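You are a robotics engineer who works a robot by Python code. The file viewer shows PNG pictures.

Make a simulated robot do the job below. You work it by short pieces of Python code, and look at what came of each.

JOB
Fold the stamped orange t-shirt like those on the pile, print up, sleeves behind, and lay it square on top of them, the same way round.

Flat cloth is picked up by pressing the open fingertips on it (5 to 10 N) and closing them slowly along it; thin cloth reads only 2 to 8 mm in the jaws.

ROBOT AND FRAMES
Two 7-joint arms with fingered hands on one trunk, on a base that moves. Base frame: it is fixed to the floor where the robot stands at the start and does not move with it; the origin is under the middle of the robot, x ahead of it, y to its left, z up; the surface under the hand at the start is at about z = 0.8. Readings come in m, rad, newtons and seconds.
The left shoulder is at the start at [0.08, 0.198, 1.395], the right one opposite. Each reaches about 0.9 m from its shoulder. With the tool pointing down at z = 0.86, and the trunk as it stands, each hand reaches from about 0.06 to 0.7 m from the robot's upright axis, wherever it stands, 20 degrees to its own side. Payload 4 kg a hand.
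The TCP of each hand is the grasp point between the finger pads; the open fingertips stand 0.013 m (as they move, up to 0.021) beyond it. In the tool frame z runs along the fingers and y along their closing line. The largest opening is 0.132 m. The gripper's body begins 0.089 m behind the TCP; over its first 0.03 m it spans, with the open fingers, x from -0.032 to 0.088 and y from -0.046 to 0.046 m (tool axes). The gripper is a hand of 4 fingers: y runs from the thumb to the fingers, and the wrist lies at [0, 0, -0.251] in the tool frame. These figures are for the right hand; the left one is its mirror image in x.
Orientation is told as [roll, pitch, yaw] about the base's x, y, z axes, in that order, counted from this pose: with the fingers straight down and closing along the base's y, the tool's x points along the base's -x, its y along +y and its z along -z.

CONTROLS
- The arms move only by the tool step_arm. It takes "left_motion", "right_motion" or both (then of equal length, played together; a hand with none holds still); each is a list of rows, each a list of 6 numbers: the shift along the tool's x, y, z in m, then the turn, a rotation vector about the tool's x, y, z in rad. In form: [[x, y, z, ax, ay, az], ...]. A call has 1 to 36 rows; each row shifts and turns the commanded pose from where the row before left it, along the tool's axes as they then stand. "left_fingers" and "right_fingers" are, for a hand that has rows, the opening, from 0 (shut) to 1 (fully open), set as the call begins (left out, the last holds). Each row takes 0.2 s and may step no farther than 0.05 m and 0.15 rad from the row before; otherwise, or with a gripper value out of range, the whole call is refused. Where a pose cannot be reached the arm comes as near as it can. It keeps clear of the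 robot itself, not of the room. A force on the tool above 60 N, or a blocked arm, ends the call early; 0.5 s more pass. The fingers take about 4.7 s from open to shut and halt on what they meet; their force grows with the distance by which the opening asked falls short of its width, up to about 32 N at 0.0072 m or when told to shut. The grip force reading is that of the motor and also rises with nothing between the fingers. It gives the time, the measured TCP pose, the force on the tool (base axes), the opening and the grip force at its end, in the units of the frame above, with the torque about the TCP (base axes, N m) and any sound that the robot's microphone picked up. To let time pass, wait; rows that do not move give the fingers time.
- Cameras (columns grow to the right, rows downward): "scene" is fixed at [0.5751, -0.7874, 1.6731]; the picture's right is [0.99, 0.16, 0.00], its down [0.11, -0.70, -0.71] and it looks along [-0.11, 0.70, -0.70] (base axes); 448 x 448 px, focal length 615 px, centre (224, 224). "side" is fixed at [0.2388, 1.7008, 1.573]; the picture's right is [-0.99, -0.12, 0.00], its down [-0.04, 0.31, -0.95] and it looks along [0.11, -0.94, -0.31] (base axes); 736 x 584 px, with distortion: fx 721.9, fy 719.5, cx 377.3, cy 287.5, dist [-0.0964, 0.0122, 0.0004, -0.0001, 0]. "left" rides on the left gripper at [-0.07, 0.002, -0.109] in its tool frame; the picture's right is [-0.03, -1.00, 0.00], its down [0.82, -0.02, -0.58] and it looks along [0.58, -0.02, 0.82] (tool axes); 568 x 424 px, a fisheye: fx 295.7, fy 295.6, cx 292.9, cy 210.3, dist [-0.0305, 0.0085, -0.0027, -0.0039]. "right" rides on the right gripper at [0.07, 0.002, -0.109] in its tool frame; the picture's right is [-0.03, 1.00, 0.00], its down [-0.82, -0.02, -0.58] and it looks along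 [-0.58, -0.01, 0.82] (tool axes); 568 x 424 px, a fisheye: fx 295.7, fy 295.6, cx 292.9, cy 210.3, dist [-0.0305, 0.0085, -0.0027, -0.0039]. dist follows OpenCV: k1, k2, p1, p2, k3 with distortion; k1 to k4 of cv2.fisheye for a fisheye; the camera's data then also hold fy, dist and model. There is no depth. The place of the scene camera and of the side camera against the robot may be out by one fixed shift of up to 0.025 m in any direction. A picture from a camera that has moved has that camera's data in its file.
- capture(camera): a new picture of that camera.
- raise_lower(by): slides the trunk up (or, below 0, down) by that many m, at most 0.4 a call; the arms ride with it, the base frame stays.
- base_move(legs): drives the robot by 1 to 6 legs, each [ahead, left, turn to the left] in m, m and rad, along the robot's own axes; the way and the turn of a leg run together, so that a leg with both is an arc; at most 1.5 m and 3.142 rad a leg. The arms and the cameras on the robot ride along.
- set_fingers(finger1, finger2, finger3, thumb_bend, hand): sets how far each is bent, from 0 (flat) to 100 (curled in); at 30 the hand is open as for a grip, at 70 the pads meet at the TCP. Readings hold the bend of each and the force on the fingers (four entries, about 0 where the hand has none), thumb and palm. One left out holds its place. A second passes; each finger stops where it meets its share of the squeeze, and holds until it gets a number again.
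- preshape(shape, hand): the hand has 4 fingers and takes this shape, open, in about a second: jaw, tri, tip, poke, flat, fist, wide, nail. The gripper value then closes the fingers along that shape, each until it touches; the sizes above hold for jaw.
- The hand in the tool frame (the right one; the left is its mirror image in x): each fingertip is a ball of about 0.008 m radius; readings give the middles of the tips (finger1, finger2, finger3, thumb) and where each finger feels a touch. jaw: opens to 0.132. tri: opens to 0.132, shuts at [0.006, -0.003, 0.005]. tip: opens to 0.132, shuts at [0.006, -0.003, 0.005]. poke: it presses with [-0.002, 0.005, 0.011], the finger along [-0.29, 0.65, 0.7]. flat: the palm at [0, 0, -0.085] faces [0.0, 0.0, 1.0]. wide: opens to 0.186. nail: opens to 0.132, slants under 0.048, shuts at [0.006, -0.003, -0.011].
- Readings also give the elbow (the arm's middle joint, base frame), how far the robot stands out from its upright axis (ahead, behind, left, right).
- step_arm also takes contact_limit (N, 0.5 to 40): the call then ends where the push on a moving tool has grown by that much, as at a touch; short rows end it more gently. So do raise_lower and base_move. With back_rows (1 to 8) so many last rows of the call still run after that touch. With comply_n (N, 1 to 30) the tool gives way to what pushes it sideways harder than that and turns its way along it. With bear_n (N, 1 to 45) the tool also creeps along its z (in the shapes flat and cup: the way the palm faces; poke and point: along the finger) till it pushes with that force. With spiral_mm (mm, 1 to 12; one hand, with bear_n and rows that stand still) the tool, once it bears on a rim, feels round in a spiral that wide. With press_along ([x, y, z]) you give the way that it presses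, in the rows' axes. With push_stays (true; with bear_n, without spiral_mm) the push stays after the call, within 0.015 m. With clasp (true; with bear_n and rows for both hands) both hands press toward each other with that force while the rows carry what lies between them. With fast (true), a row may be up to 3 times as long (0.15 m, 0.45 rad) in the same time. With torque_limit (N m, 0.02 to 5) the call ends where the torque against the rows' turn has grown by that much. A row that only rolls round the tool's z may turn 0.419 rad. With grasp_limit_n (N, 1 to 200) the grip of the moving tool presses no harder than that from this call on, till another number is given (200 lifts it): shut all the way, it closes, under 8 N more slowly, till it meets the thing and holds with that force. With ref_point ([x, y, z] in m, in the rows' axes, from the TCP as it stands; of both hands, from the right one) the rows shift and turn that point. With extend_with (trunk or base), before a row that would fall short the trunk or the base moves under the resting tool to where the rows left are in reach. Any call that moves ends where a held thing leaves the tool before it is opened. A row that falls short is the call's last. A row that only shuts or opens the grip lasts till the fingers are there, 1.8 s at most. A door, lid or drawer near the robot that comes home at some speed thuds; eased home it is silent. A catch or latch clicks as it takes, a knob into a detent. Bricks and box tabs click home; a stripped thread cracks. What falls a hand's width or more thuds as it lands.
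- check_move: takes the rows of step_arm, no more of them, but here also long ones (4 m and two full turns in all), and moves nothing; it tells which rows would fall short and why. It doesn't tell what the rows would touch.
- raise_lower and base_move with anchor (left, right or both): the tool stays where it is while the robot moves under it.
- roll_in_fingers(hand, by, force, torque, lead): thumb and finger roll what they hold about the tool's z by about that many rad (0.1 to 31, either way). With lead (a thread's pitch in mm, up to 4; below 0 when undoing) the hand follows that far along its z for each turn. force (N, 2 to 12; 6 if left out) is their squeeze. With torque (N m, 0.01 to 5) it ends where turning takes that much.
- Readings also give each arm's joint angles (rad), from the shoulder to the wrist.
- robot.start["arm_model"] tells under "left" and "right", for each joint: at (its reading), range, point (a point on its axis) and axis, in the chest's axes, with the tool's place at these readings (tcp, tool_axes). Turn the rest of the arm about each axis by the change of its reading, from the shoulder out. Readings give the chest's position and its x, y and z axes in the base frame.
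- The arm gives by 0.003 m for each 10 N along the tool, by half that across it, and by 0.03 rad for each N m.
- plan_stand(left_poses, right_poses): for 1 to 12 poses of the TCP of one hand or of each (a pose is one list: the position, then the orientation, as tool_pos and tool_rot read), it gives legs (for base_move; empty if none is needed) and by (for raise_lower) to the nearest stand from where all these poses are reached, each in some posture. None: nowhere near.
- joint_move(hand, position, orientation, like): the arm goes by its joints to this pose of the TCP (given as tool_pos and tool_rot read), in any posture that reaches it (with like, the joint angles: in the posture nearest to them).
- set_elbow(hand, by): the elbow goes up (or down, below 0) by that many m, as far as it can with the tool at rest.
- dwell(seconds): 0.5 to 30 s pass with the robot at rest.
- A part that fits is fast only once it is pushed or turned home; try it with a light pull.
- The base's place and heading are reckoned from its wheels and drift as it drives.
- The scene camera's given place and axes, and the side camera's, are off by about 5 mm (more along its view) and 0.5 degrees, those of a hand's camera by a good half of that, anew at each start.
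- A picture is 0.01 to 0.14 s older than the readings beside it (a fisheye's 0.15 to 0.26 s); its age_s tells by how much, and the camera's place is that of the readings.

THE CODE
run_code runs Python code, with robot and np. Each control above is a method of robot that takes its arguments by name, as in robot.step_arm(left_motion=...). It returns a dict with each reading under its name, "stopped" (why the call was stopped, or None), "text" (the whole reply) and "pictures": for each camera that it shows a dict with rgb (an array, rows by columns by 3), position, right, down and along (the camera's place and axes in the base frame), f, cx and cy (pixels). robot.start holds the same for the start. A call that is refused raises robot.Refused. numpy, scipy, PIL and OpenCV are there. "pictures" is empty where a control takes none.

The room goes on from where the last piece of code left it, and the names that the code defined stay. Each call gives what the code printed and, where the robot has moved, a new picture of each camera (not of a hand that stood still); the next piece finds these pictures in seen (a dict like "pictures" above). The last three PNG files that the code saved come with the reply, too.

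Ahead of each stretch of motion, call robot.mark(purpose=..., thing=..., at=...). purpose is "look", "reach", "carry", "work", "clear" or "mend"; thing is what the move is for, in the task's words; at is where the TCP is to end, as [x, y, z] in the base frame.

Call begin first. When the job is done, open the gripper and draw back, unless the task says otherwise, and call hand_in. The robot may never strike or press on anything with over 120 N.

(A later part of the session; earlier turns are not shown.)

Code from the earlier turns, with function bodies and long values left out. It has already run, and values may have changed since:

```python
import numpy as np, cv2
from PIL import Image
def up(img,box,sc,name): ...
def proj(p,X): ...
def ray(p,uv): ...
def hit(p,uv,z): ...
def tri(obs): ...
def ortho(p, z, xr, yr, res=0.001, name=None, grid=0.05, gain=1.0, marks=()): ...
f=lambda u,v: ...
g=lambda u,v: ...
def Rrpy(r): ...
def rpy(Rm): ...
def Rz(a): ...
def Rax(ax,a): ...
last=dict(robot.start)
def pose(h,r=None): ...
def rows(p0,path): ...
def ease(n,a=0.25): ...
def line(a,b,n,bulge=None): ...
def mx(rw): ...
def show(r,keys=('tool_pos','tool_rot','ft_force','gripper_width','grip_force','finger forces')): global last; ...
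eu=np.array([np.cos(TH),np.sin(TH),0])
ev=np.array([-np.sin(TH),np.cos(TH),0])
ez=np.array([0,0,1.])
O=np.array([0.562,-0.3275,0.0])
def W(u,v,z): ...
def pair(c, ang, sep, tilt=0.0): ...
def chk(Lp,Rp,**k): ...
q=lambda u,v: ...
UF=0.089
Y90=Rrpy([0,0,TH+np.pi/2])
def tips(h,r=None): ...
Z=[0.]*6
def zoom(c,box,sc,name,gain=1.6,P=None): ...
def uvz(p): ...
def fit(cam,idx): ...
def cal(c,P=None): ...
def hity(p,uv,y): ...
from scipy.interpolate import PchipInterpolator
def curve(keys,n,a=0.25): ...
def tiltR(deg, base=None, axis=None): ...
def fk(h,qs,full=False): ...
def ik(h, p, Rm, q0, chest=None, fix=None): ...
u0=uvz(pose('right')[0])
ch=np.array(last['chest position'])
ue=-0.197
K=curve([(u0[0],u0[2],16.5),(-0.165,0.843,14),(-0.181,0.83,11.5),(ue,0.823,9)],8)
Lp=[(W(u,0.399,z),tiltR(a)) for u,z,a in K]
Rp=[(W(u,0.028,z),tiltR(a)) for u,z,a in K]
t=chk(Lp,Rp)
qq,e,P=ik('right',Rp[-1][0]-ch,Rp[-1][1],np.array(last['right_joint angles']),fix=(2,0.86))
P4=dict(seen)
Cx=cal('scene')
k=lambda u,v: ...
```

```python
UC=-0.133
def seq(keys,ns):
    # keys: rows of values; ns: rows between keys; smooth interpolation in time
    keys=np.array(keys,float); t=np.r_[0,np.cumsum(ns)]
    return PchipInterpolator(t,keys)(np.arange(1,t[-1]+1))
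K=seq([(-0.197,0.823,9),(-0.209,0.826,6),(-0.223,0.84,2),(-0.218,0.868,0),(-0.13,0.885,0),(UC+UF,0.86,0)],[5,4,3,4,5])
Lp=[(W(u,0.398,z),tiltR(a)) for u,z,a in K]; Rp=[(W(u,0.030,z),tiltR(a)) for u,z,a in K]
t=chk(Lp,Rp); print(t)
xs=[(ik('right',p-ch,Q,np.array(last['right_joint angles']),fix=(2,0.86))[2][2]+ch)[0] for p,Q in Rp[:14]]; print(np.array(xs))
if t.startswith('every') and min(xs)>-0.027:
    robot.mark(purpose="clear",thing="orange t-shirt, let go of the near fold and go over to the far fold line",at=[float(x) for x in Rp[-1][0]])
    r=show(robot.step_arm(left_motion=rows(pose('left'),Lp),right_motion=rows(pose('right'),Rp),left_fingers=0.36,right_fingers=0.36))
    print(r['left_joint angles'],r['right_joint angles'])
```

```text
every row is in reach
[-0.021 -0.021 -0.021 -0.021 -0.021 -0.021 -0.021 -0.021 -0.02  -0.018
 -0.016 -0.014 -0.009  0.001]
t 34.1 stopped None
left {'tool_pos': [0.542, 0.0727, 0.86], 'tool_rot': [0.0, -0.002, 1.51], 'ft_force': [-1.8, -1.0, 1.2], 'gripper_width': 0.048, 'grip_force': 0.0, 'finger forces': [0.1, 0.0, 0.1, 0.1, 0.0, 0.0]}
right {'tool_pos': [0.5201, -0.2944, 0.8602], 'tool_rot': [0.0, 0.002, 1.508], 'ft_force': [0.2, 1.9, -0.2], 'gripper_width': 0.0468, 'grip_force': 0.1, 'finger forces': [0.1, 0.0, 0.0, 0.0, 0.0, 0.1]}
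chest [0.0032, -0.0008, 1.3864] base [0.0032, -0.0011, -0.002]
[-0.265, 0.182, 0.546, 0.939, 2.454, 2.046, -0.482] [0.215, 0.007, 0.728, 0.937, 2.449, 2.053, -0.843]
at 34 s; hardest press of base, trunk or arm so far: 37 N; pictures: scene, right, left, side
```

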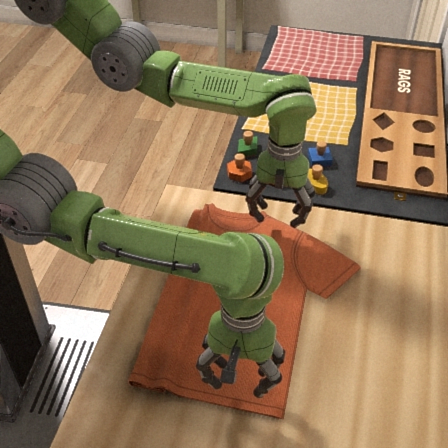

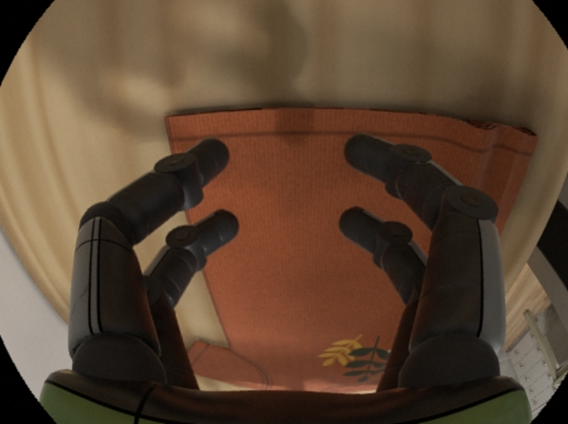

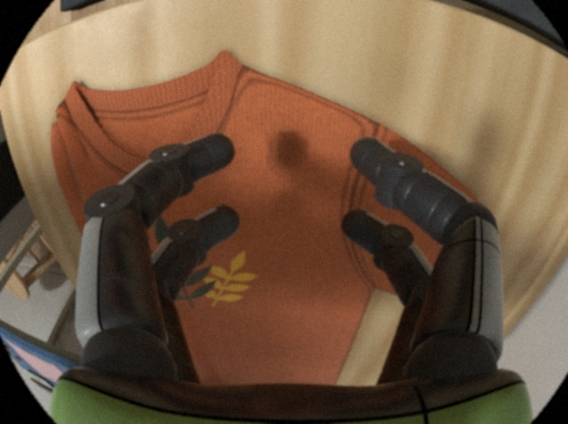

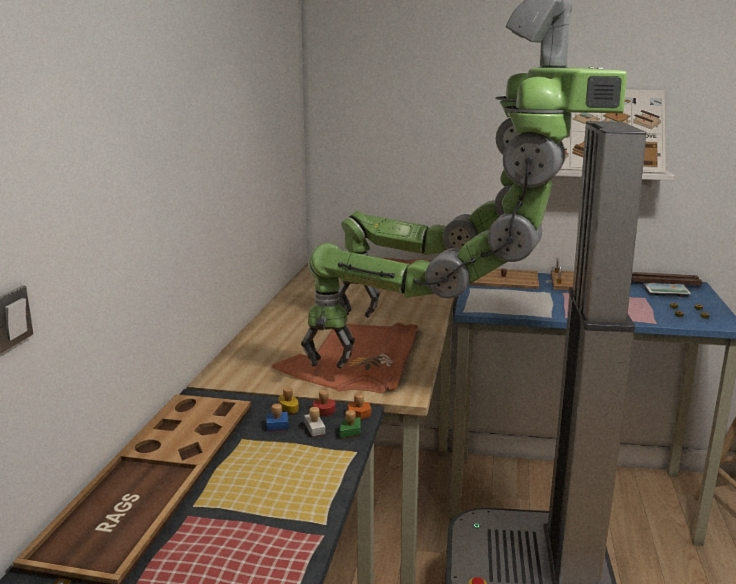

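```python
P5=dict(seen)
def orthoUV(p,z,ur,vr,res=0.0005,name=None,gain=1.5,marks=(),grid=0.02,fr=None):
    o,a,b=fr or (O,eu,ev)
    us=np.arange(ur[0],ur[1],res); vs=np.arange(vr[1],vr[0],-res); U,V=np.meshgrid(us,vs)
    X=o+U[...,None]*a+V[...,None]*b+z*ez; uv=proj(p,X).astype(np.float32)
    im=cv2.remap(p['rgb'],uv[...,0]-0.5,uv[...,1]-0.5,cv2.INTER_CUBIC)
    im=np.clip(255*(im/255.)**(1/gain),0,255).astype(np.uint8); ov=im.copy()
    gx=np.arange(np.ceil(ur[0]/grid)*grid,ur[1],grid); gy=np.arange(np.ceil(vr[0]/grid)*grid,vr[1],grid)
    for x in gx: c=int(round((x-ur[0])/res)); cv2.line(ov,(c,0),(c,im.shape[0]),(0,255,255),1)
    for y in gy: c=int(round((vr[1]-y)/res)); cv2.line(ov,(0,c),(im.shape[1],c),(0,255,255),1)
    im=cv2.addWeighted(ov,0.18,im,0.82,0)
    for x in gx: cv2.putText(im,'%d'%round(x*100),(int((x-ur[0])/res)+2,12),0,0.4,(255,255,255),1,cv2.LINE_AA)
    for y in gy: cv2.putText(im,'%d'%round(y*100),(2,int((vr[1]-y)/res)-2),0,0.4,(255,255,255),1,cv2.LINE_AA)
    for m in marks:
        d=np.asarray(m)-o; cv2.drawMarker(im,(int(round((d@a-ur[0])/res)),int(round((vr[1]-d@b)/res))),(0,255,0),cv2.MARKER_CROSS,10,1)
    if name: Image.fromarray(im).save(name)
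    return im
mk=tips('left')+tips('right')
ims=[orthoUV(p,0.806,(-0.27,0.15),(-0.03,0.49),res=0.0006,marks=mk,gain=g_) for p,g_ in((cal('scene'),1.1),(P5['left'],1.5),(P5['right'],1.6),(cal('side'),1.5))]
Image.fromarray(np.hstack(ims[:2])).save('a.png'); Image.fromarray(np.hstack(ims[2:])).save('b.png')
zoom('right',(400,90,568,260),5,'c.png',1.9)
```

```text
at 34 s; hardest press of base, trunk or arm so far: 37 N; pictures: a.png, b.png, c.png
```

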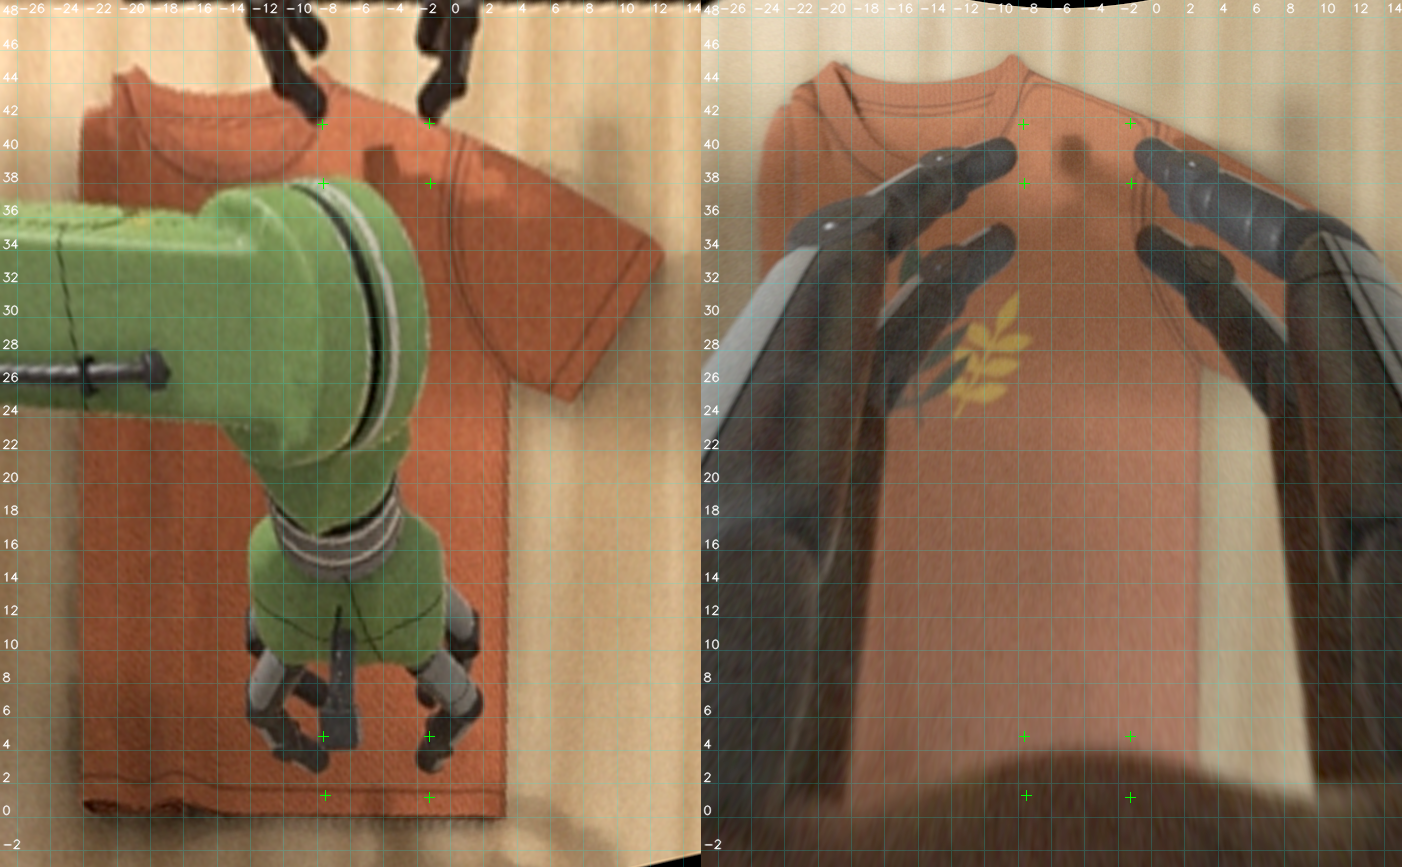

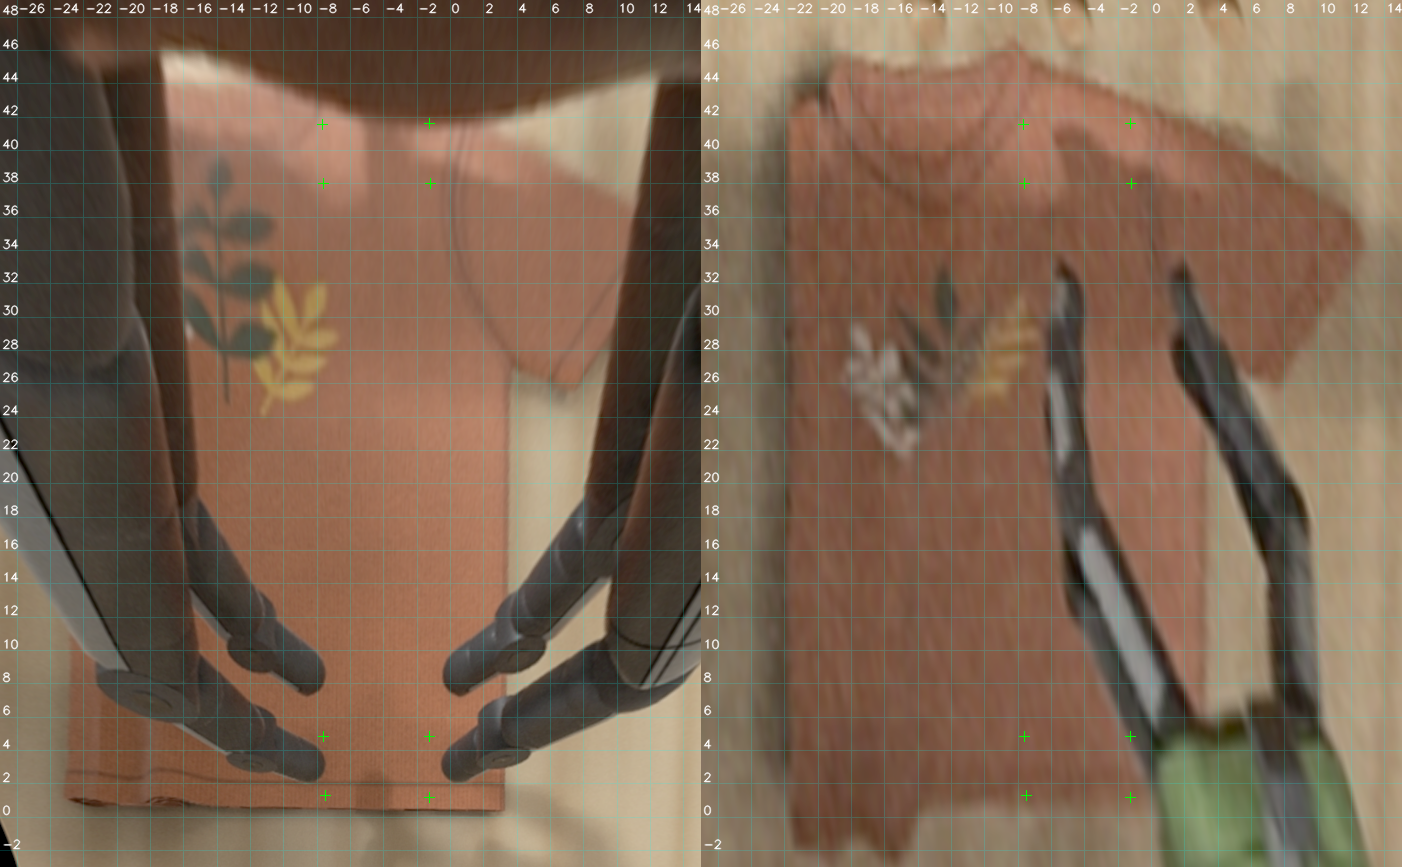

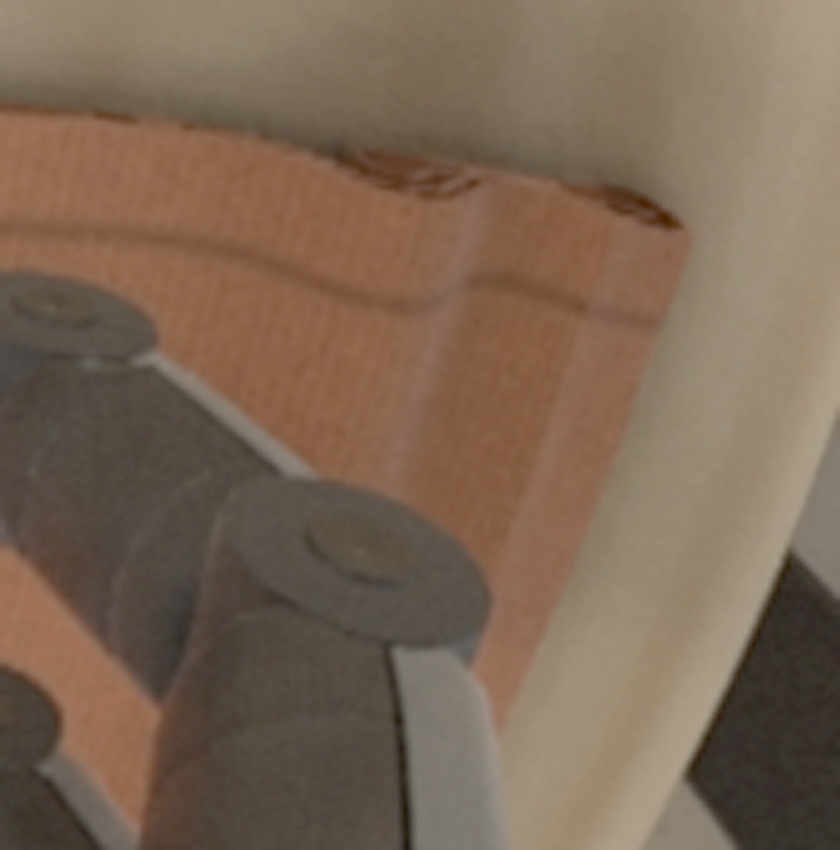

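```python
gl=W(-0.044,0.395,0.823); gr=W(-0.044,0.033,0.823)
robot.mark(purpose="reach",thing="orange t-shirt, press and pinch the far fold line",at=[float(gr[0]),float(gr[1]),0.816])
r=robot.step_arm(left_motion=rows(pose('left'),line(pose('left'),(gl,Y90),4)),right_motion=rows(pose('right'),line(pose('right'),(gr,Y90),4))); last={**last,**r}
dn=[[0,0,0.0025,0,0,0]]*2+[Z]*5
r=show(robot.step_arm(left_motion=dn,right_motion=dn,bear_n=7))
ok=all(abs(r[h+'_tool_pos'][2]-0.817)<0.004 and r[h+'_ft_force'][2]>5 for h in('left','right'))
print(Y90.T@(-eu),ok)
if ok:
    st=list(Y90.T@(-eu)*0.0026)+[0,0,0]; st=[float(x) for x in st]
    r=show(robot.step_arm(left_motion=[st]*9+[Z]*2,right_motion=[st]*9+[Z]*2,left_fingers=0,right_fingers=0,bear_n=7))
    print(uvz(pose('left')[0]),uvz(pose('right')[0]))
```

```text
t 36.9 stopped None
left {'tool_pos': [0.543, 0.0693, 0.8167], 'tool_rot': [0.0, 0.0, 1.51], 'ft_force': [-3.6, -1.9, 7.3], 'gripper_width': 0.0472, 'grip_force': 0.1, 'finger forces': [0.0, 0.1, 0.1, 0.1, 0.0, 0.1]}
right {'tool_pos': [0.5208, -0.2928, 0.8161], 'tool_rot': [-0.005, 0.002, 1.508], 'ft_force': [-1.6, 3.1, 7.6], 'gripper_width': 0.0476, 'grip_force': 0.0, 'finger forces': [0.0, 0.0, 0.0, 0.0, 0.0, 0.0]}
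chest [0.0012, -0.0006, 1.3905] base [0.0032, -0.0011, -0.002]
[0. 1. 0.] True
t 39.6 stopped None
left {'tool_pos': [0.5209, 0.0707, 0.8172], 'tool_rot': [-0.005, 0.0, 1.51], 'ft_force': [-1.5, -1.0, 6.4], 'gripper_width': 0.0, 'grip_force': 31.8, 'finger forces': [0.0, 0.0, 0.0, 0.1, 0.0, 0.0]}
right {'tool_pos': [0.4979, -0.2911, 0.8169], 'tool_rot': [-0.007, 0.0, 1.508], 'ft_force': [0.1, 2.6, 8.8], 'gripper_width': 0.0, 'grip_force': 32.5, 'finger forces': [0.1, 0.1, 0.0, 0.0, 0.0, 0.1]}
chest [0.0014, -0.0003, 1.3905] base [0.0032, -0.0011, -0.002]
[-0.065  0.395  0.817] [-0.066  0.032  0.817]
at 40 s; hardest press of base, trunk or arm so far: 37 N; pictures: scene, right, left, side
```

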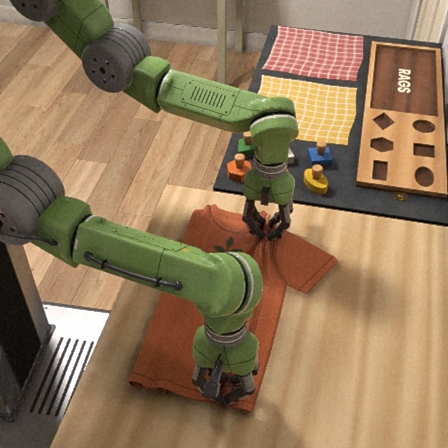

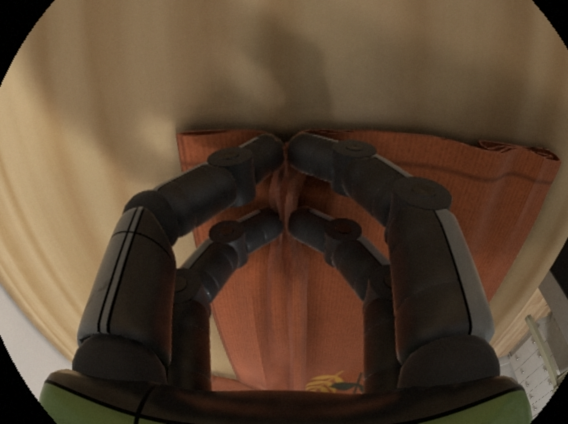

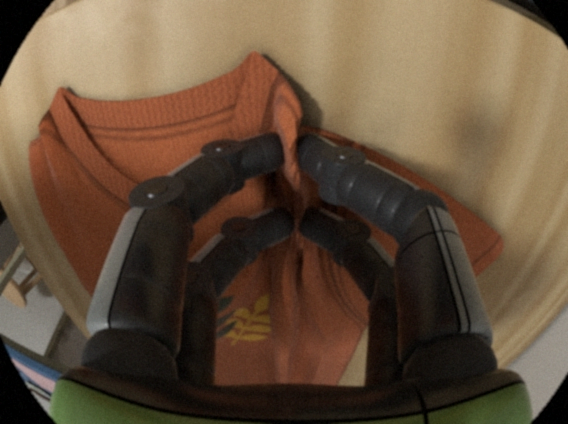

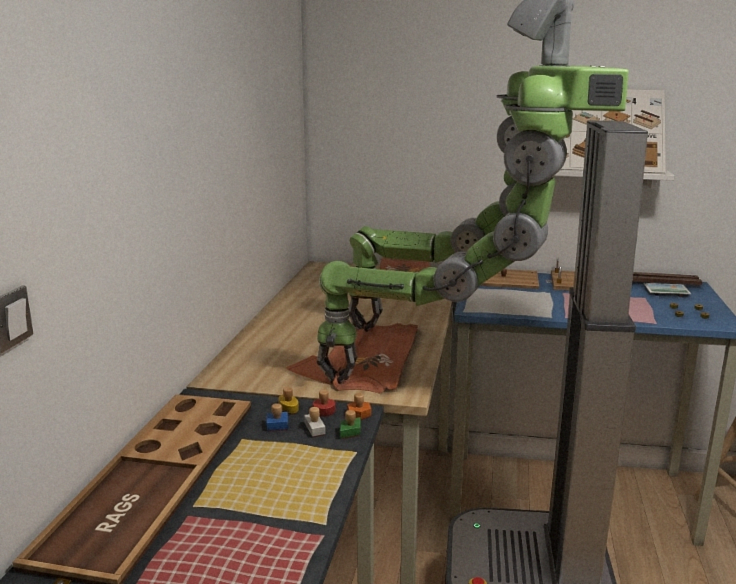

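```python
P6=dict(seen)
zoom('right',(160,100,420,400),3.3,'a.png',1.8); zoom('left',(170,40,410,400),2.8,'b.png'); zoom('side',(270,300,440,410),6,'c.png',1.4)
print(last['left_fingertips'],last['right_fingertips'])
```

```text
[[-0.0179, 0.0092, 0.0043], [0.0178, 0.0054, 0.0052], [0.0181, -0.0105, 0.0061], [-0.0179, -0.0063, 0.0055]] [[0.0183, 0.0077, 0.0052], [-0.018, 0.0065, 0.0057], [-0.0179, -0.0097, 0.0059], [0.0178, -0.0076, 0.0065]]
at 40 s; hardest press of base, trunk or arm so far: 37 N; pictures: a.png, b.png, c.png
```

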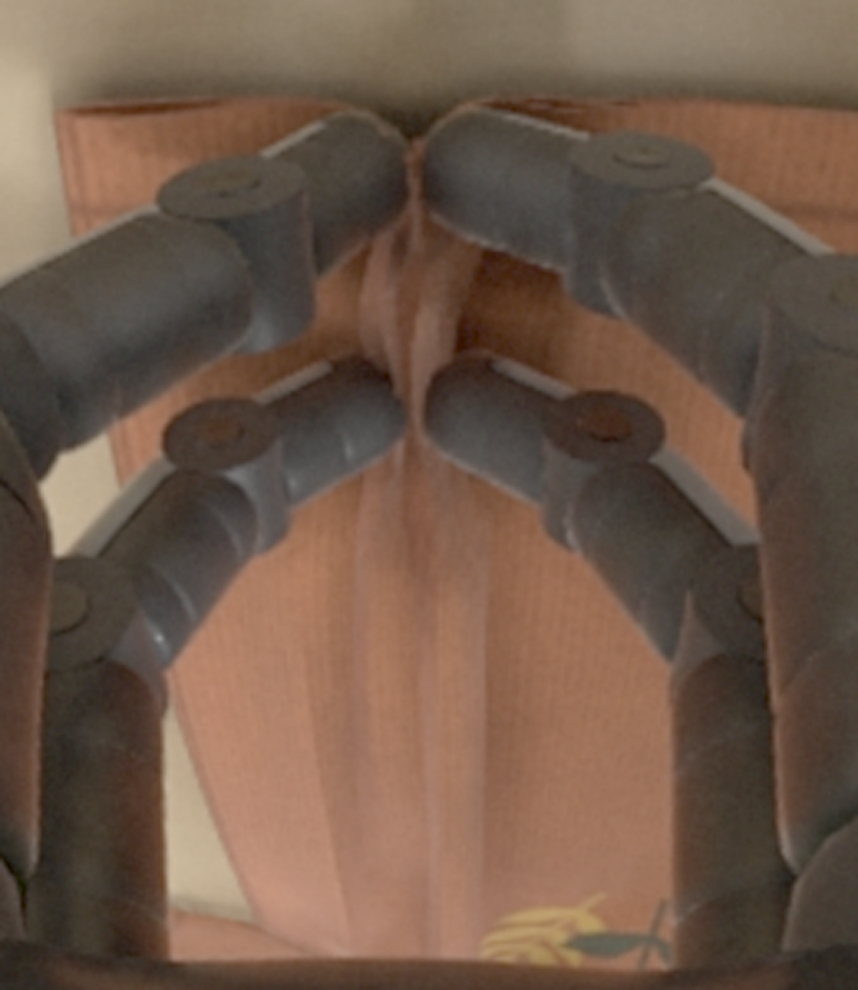

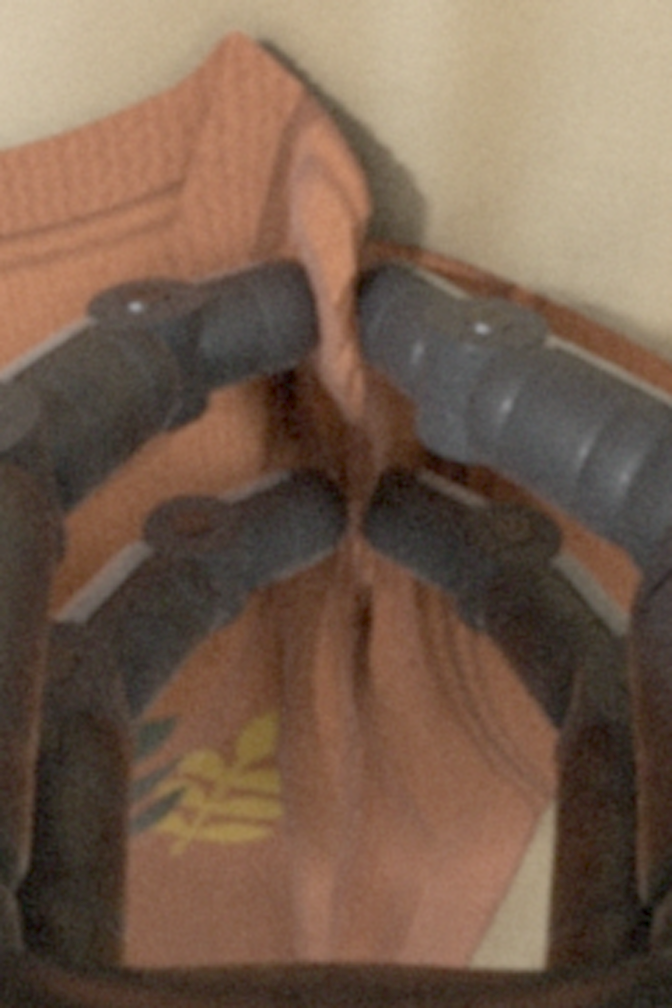

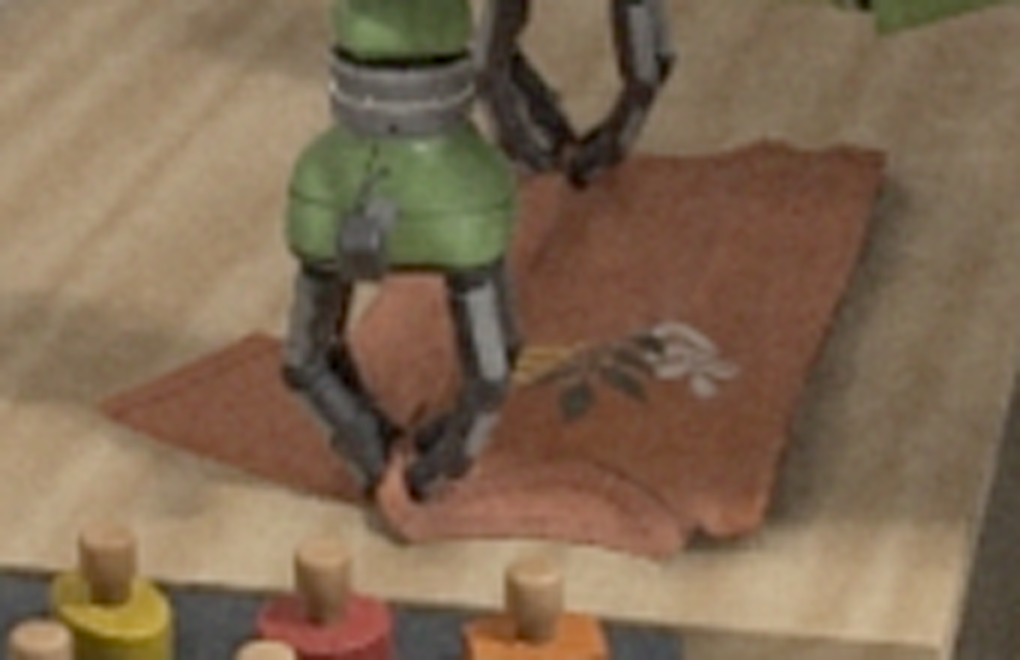

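```python
ch=np.array(last['chest position'])
def two(KL,KR,sep,vm=0.2135):
    Lp=[];Rp=[]
    for i,(a,b) in enumerate(zip(KL,KR)):
        s_=sep[i] if np.ndim(sep) else sep
        dv=np.sqrt(s_**2-(a[0]-b[0])**2-(a[1]-b[1])**2)
        Lp.append((W(a[0],vm+dv/2,a[1]),tiltR(a[2]))); Rp.append((W(b[0],vm-dv/2,b[1]),tiltR(b[2])))
    return Lp,Rp
def clear(h,path,j3=None):
    q0=np.array(last[h+'_joint angles']); out=[]
    for p,Q in path:
        qq,e,P=ik(h,p-ch,Q,q0,fix=(2,j3) if j3 else None); q0=qq; out.append((P[2]+ch)[0])
    return np.array(out)
n=18
KL=curve([(-0.065,0.817,0),(-0.075,0.85,-5),(-0.10,0.89,-11),(-0.14,0.93,-16),(-0.18,0.96,-19),(-0.203,0.974,-20)],n)
KR=curve([(-0.066,0.817,0),(-0.075,0.847,-5),(-0.097,0.882,-11),(-0.132,0.917,-16),(-0.166,0.942,-19),(-0.186,0.954,-20)],n)
Lp,Rp=two(KL,KR,np.linspace(0.363,0.367,n))
t=chk(Lp,Rp); print(t); cl,cr=clear('left',Lp),clear('right',Rp); print(cl.min(),cr.min(),clear('right',Rp[-1:],1.3),clear('left',Lp[-1:],1.3))
if t.startswith('every') and min(cl.min(),cr.min())>-0.01:
    robot.mark(purpose="work",thing="orange t-shirt, fold the far side and sleeve behind",at=[float(x) for x in Rp[-1][0]])
    r=show(robot.step_arm(left_motion=rows(pose('left'),Lp),right_motion=rows(pose('right'),Rp)))
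    print(r['left_joint angles'],r['right_joint angles'])
```

```text
every row is in reach
0.01597057894655391 0.005389774464553915 [0.009] [0.017]
t 47.4 stopped None
left {'tool_pos': [0.3833, 0.0809, 0.9714], 'tool_rot': [0.351, 0.005, 1.512], 'ft_force': [-3.1, -2.6, 0.2], 'gripper_width': 0.0, 'grip_force': 32.2, 'finger forces': [0.0, 0.0, 0.0, 0.0, 0.0, 0.0]}
right {'tool_pos': [0.378, -0.2857, 0.9507], 'tool_rot': [0.351, 0.0, 1.511], 'ft_force': [0.7, 3.5, 0.0], 'gripper_width': 0.0, 'grip_force': 31.4, 'finger forces': [0.0, 0.0, 0.1, 0.1, 0.0, 0.0]}
chest [0.0021, -0.0006, 1.3982] base [0.0032, -0.0011, -0.002]
[-0.3, -0.417, 1.531, 0.59, 2.011, 2.791, -0.96] [0.237, -0.449, 1.422, 0.73, 1.819, 2.815, -1.452]
at 48 s; hardest press of base, trunk or arm so far: 37 N; pictures: scene, right, left, side
```

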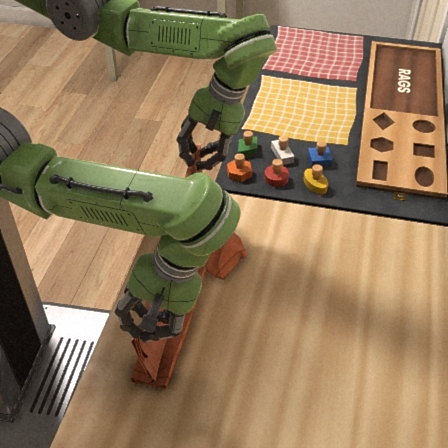

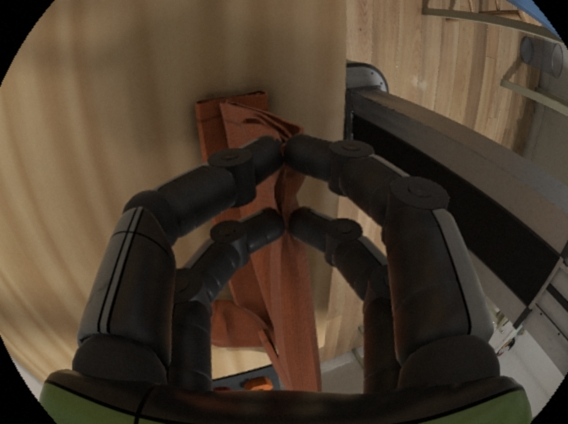

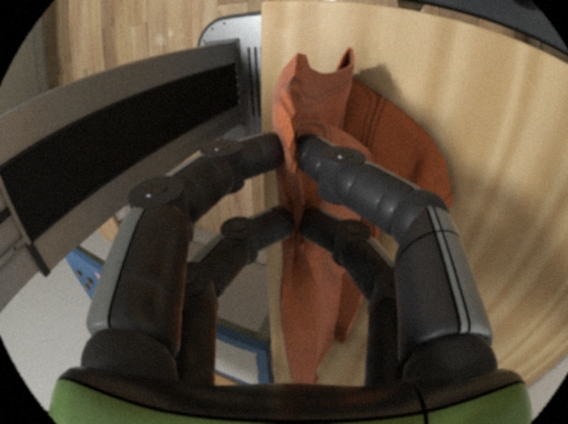

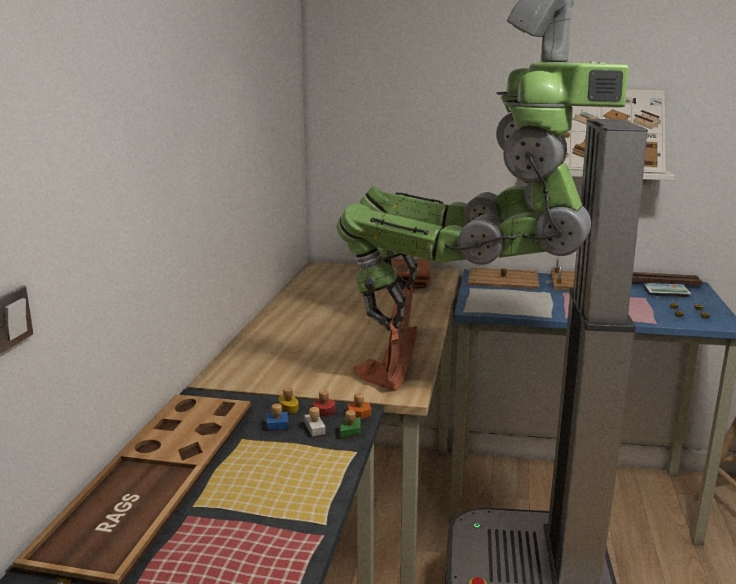

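```python
P7=dict(seen)
im=[]
zoom('right',(170,70,350,400),3.2,'a1.png',1.9); zoom('left',(250,40,480,400),2.933,'a2.png',1.8)
A=np.array(Image.open('a1.png'));B=np.array(Image.open('a2.png')); m=min(len(A),len(B)); Image.fromarray(np.hstack([A[:m],B[:m]])).save('a.png')
zoom('side',(335,280,445,405),8,'b.png',1.7); zoom('scene',(110,210,270,400),5.5,'c.png',1.4)
```

```text
at 48 s; hardest press of base, trunk or arm so far: 37 N; pictures: a.png, b.png, c.png
```

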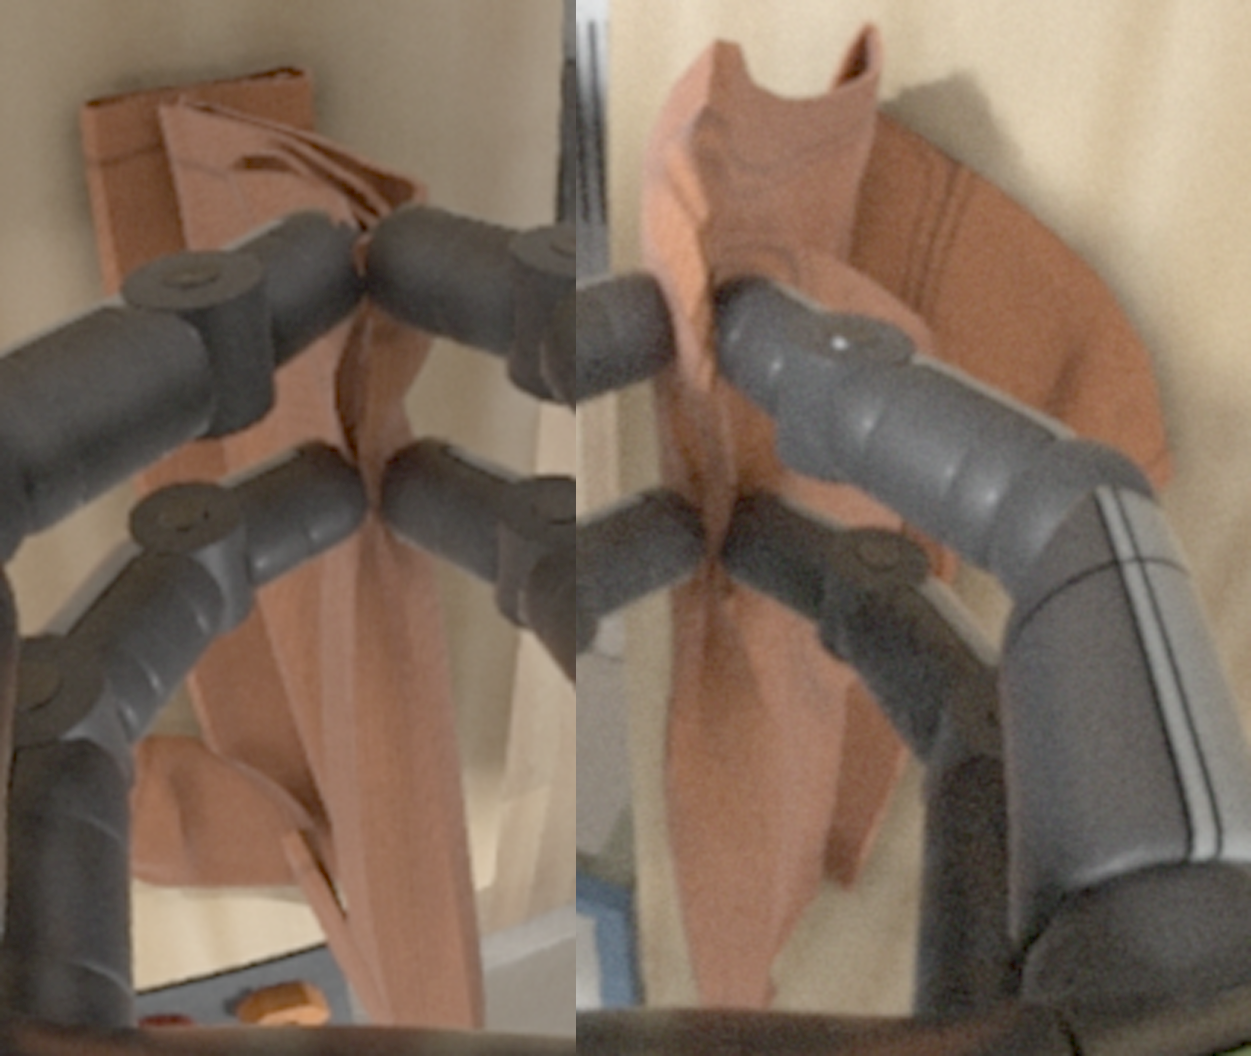

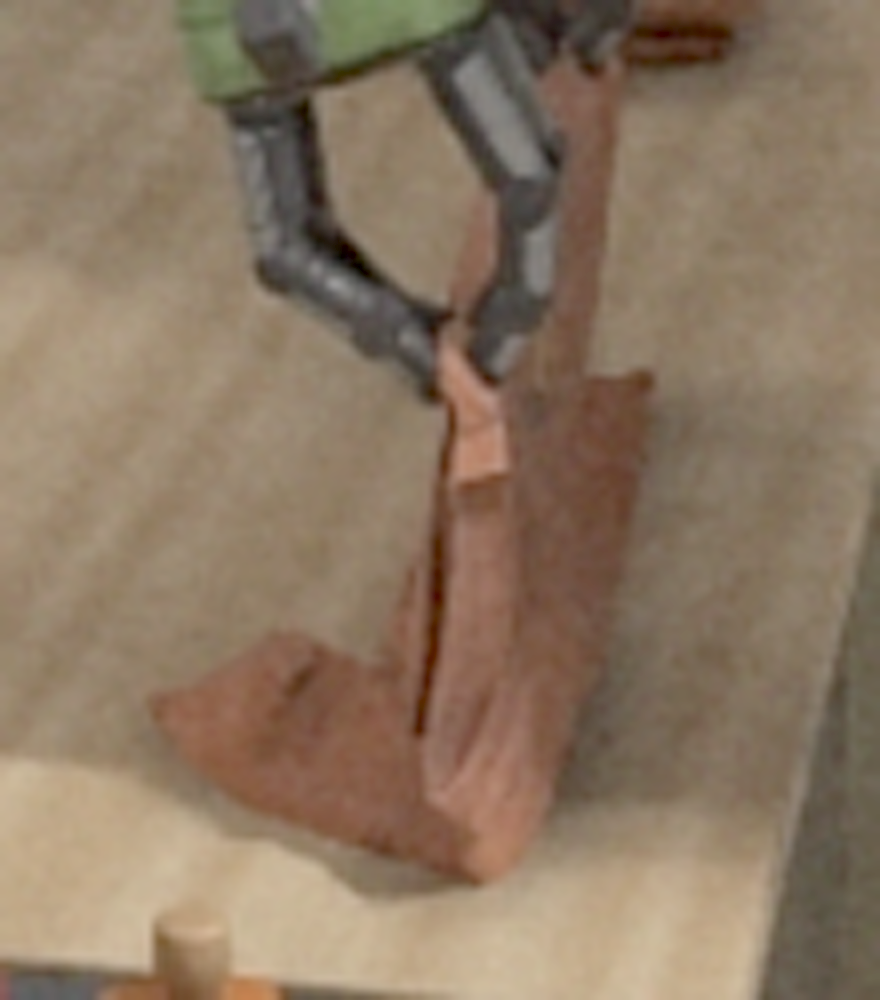

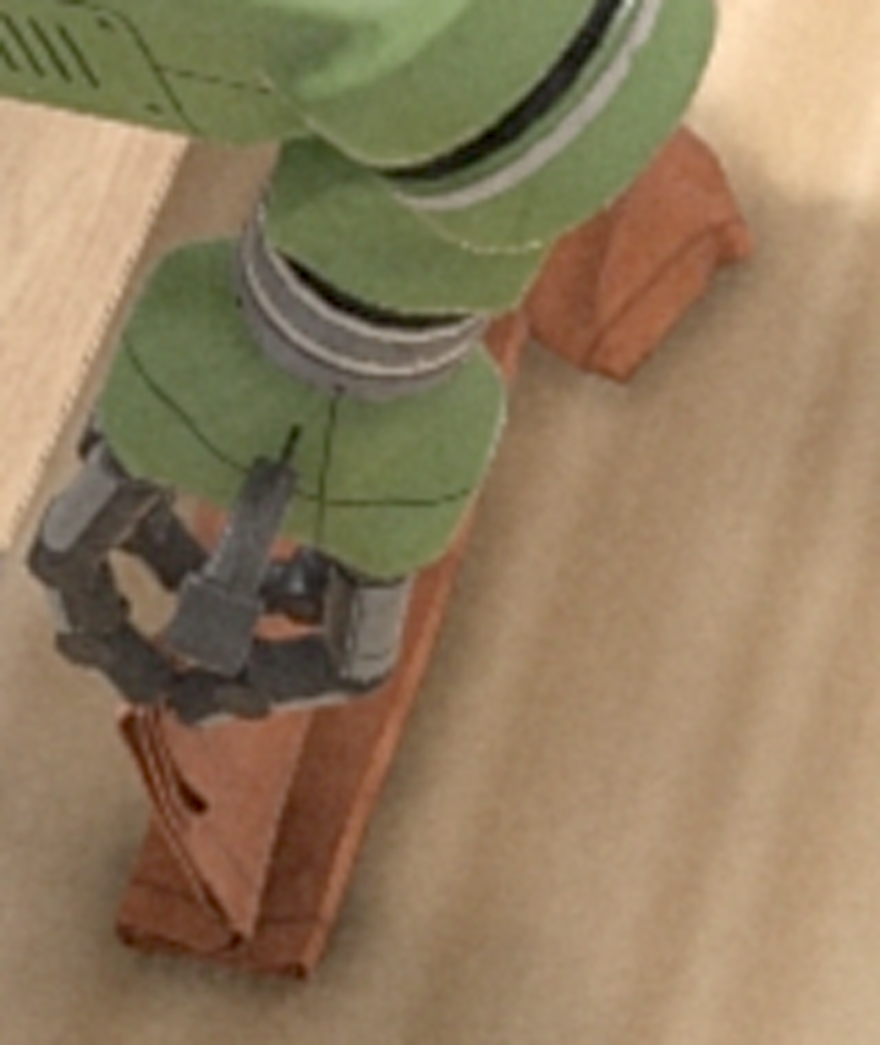

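```python
Sx=cal('side'); Cx=cal('scene'); Rr=P7['right']; Ll=P7['left']
def hitv(p,uv,v):
    d=ray(p,uv); t=(v-(p['position']-O)@ev)/(d@ev); return uvz(p['position']+d*t)
for v in (0.25,0.28,0.31,0.34): print(v,'R tip',hitv(Rr,(260.6,331),v),'R2',hitv(Rr,(277,356),v),'S',hitv(Sx,(383.5,363),v),hitv(Sx,(387,371),v),'L',hitv(Ll,(375.8,237.7),v))
print('hem belly',uvz(tri([(Rr,(170+165/3.2,70+105/3.2)),(Cx,(110+238/5.5,210+940/5.5))])[0]))
print('fold1',uvz(tri([(Rr,(170+305/3.2,70+70/3.2)),(Cx,(110+122/5.5,210+935/5.5))])[0]))
print('flap1 edge',uvz(tri([(Rr,(170+85/3.2,70+105/3.2)),(Cx,(110+308/5.5,210+972/5.5))])[0]))
print('flap2 edge',uvz(tri([(Rr,(170+238/3.2,70+162/3.2)),(Cx,(110+203/5.5,210+808/5.5))])[0]))
X,e=tri([(Sx,(335+152/8,280+703/8)),(Cx,(110+750/5.5,210+250/5.5)),(Ll,(250+(1168-576)/2.933,40+475/2.933))]); print('sleeve1 tip',uvz(X),e)
X,e=tri([(Sx,(335+280/8,280+635/8)),(Cx,(110+622/5.5,210+380/5.5))]); print('sleeve1 low',uvz(X),e)
X,e=tri([(Sx,(335+437/8,280+805/8)),(Ll,(250+(870-576)/2.933,40+25/2.933))]); print('neckN',uvz(X),e)
X,e=tri([(Sx,(335+478/8,280+482/8)),(Ll,(250+(725-576)/2.933,40+42/2.933))]); print('neckF',uvz(X),e)
zoom('right',(200,280,330,400),8,'a.png',1.9); zoom('left',(290,130,440,300),6,'b.png',1.9)
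```

```text
0.25 R tip [-0.17   0.25   0.872] R2 [-0.178  0.25   0.909] S [-0.155  0.25   0.794] [-0.165  0.25   0.771] L [-0.159  0.25   0.802]
0.28 R tip [-0.173  0.28   0.853] R2 [-0.18   0.28   0.894] S [-0.161  0.28   0.807] [-0.17   0.28   0.785] L [-0.161  0.28   0.839]
0.31 R tip [-0.175  0.31   0.834] R2 [-0.183  0.31   0.879] S [-0.166  0.31   0.821] [-0.175  0.31   0.799] L [-0.162  0.31   0.876]
0.34 R tip [-0.177  0.34   0.816] R2 [-0.186  0.34   0.864] S [-0.171  0.34   0.834] [-0.18   0.34   0.813] L [-0.163  0.34   0.914]
hem belly [-0.178  0.014  0.816]
fold1 [-0.217  0.014  0.802]
flap1 edge [-0.157  0.012  0.811]
flap2 edge [-0.182  0.011  0.887]
sleeve1 tip [-0.09   0.321  0.806] [0.00028170262355875275, 0.00015651118340510848, 0.00018222604162638668]
sleeve1 low [-0.12   0.255  0.804] [0.0007343666346335203, 0.0007343666346335075]
neckN [-0.206  0.454  0.841] [0.0006481908674939495, 0.0006481908674939827]
neckF [-0.214  0.454  0.945] [0.0031598032963196915, 0.0031598032963196434]
at 48 s; hardest press of base, trunk or arm so far: 37 N; pictures: a.png, b.png
```

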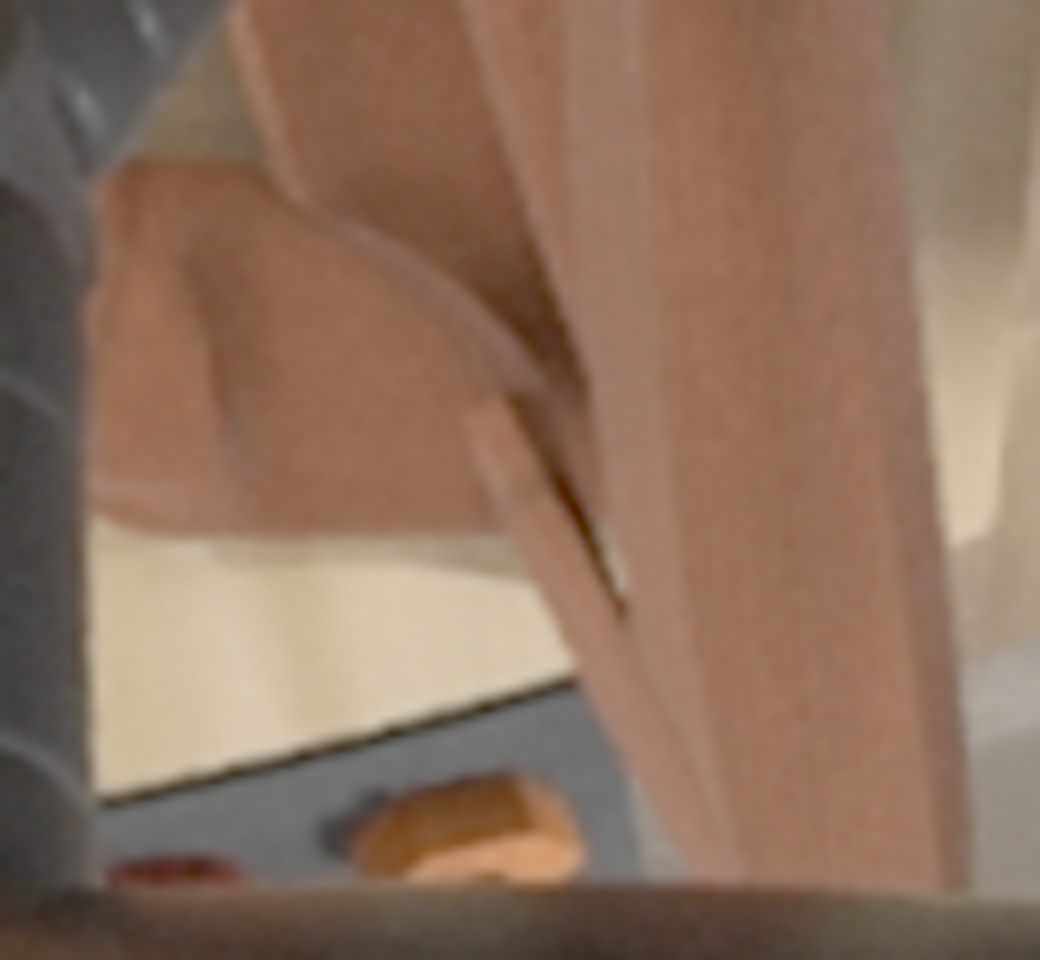

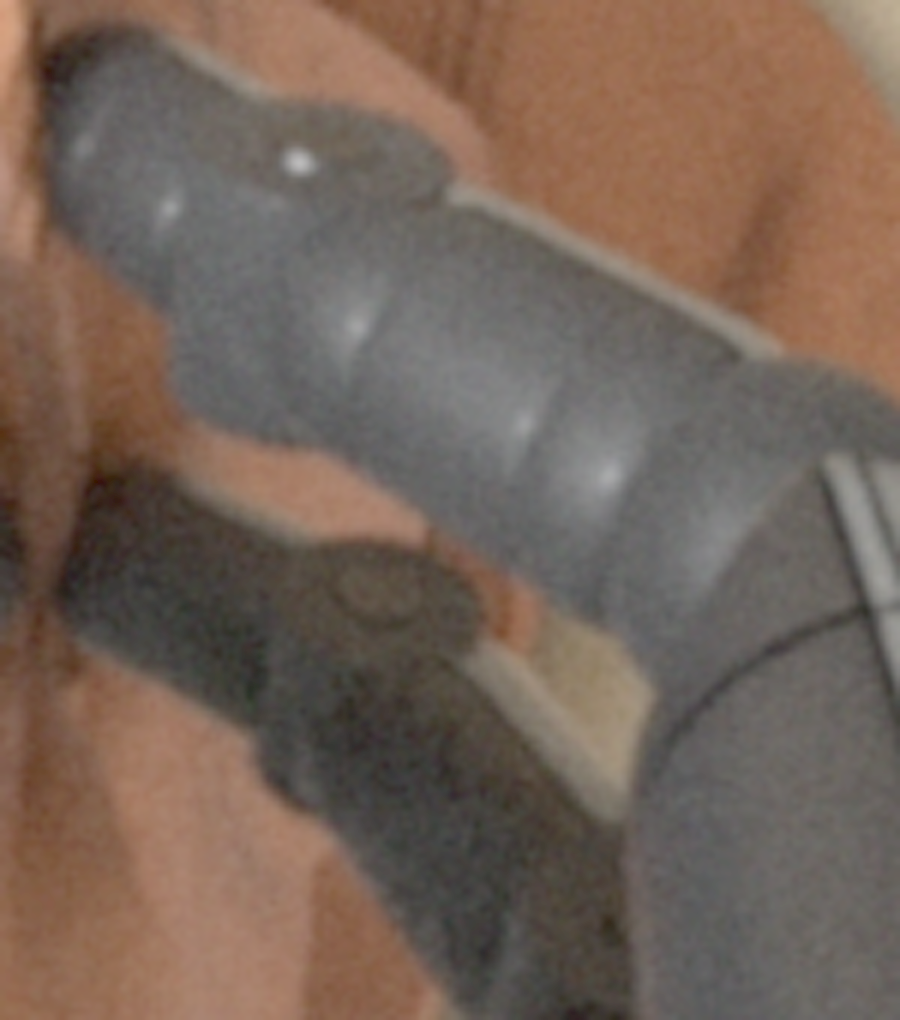

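```python
ch=np.array(last['chest position'])
a=uvz(pose('left')[0]); b=uvz(pose('right')[0]); print(a,b)
ns=[3,3,3,4]
KL=seq([(a[0],a[2],-20),(-0.224,0.983,-17),(-0.224,0.966,-17),(-0.187,0.956,-17),(-0.152,0.917,-18)],ns)
KR=seq([(b[0],b[2],-20),(-0.208,0.965,-17),(-0.21,0.952,-17),(-0.182,0.943,-17),(-0.152,0.910,-18)],ns)
Lp,Rp=two(KL,KR,0.367)
t=chk(Lp,Rp); print(t); cl,cr=clear('left',Lp),clear('right',Rp); print(cl.min(),cr.min())
if t.startswith('every') and min(cl.min(),cr.min())>-0.02:
    robot.mark(purpose="work",thing="orange t-shirt, lay it down over the far side and sleeve",at=[float(x) for x in Rp[-1][0]])
    r=show(robot.step_arm(left_motion=rows(pose('left'),Lp),right_motion=rows(pose('right'),Rp)))
    print(r['left_joint angles'],r['right_joint angles'])
```

```text
[-0.203  0.397  0.971] [-0.186  0.03   0.951]
every row is in reach
-0.008225101922705865 -0.014699073736019403
t 52.2 stopped None
left {'tool_pos': [0.4338, 0.0783, 0.9174], 'tool_rot': [0.318, -0.004, 1.506], 'ft_force': [-3.1, -1.3, -1.2], 'gripper_width': 0.0, 'grip_force': 31.9, 'finger forces': [0.0, 0.0, 0.0, 0.0, 0.0, 0.0]}
right {'tool_pos': [0.412, -0.2883, 0.91], 'tool_rot': [0.318, 0.005, 1.51], 'ft_force': [0.0, 3.6, -0.2], 'gripper_width': 0.0, 'grip_force': 32.4, 'finger forces': [0.0, 0.2, 0.0, 0.0, 0.0, 0.0]}
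chest [0.0025, -0.0007, 1.3911] base [0.0032, -0.0011, -0.002]
[-0.283, -0.143, 1.22, 0.548, 2.22, 2.506, -0.757] [0.225, -0.281, 1.243, 0.682, 2.053, 2.557, -1.206]
at 52 s; hardest press of base, trunk or arm so far: 37 N; pictures: scene, right, left, side
```

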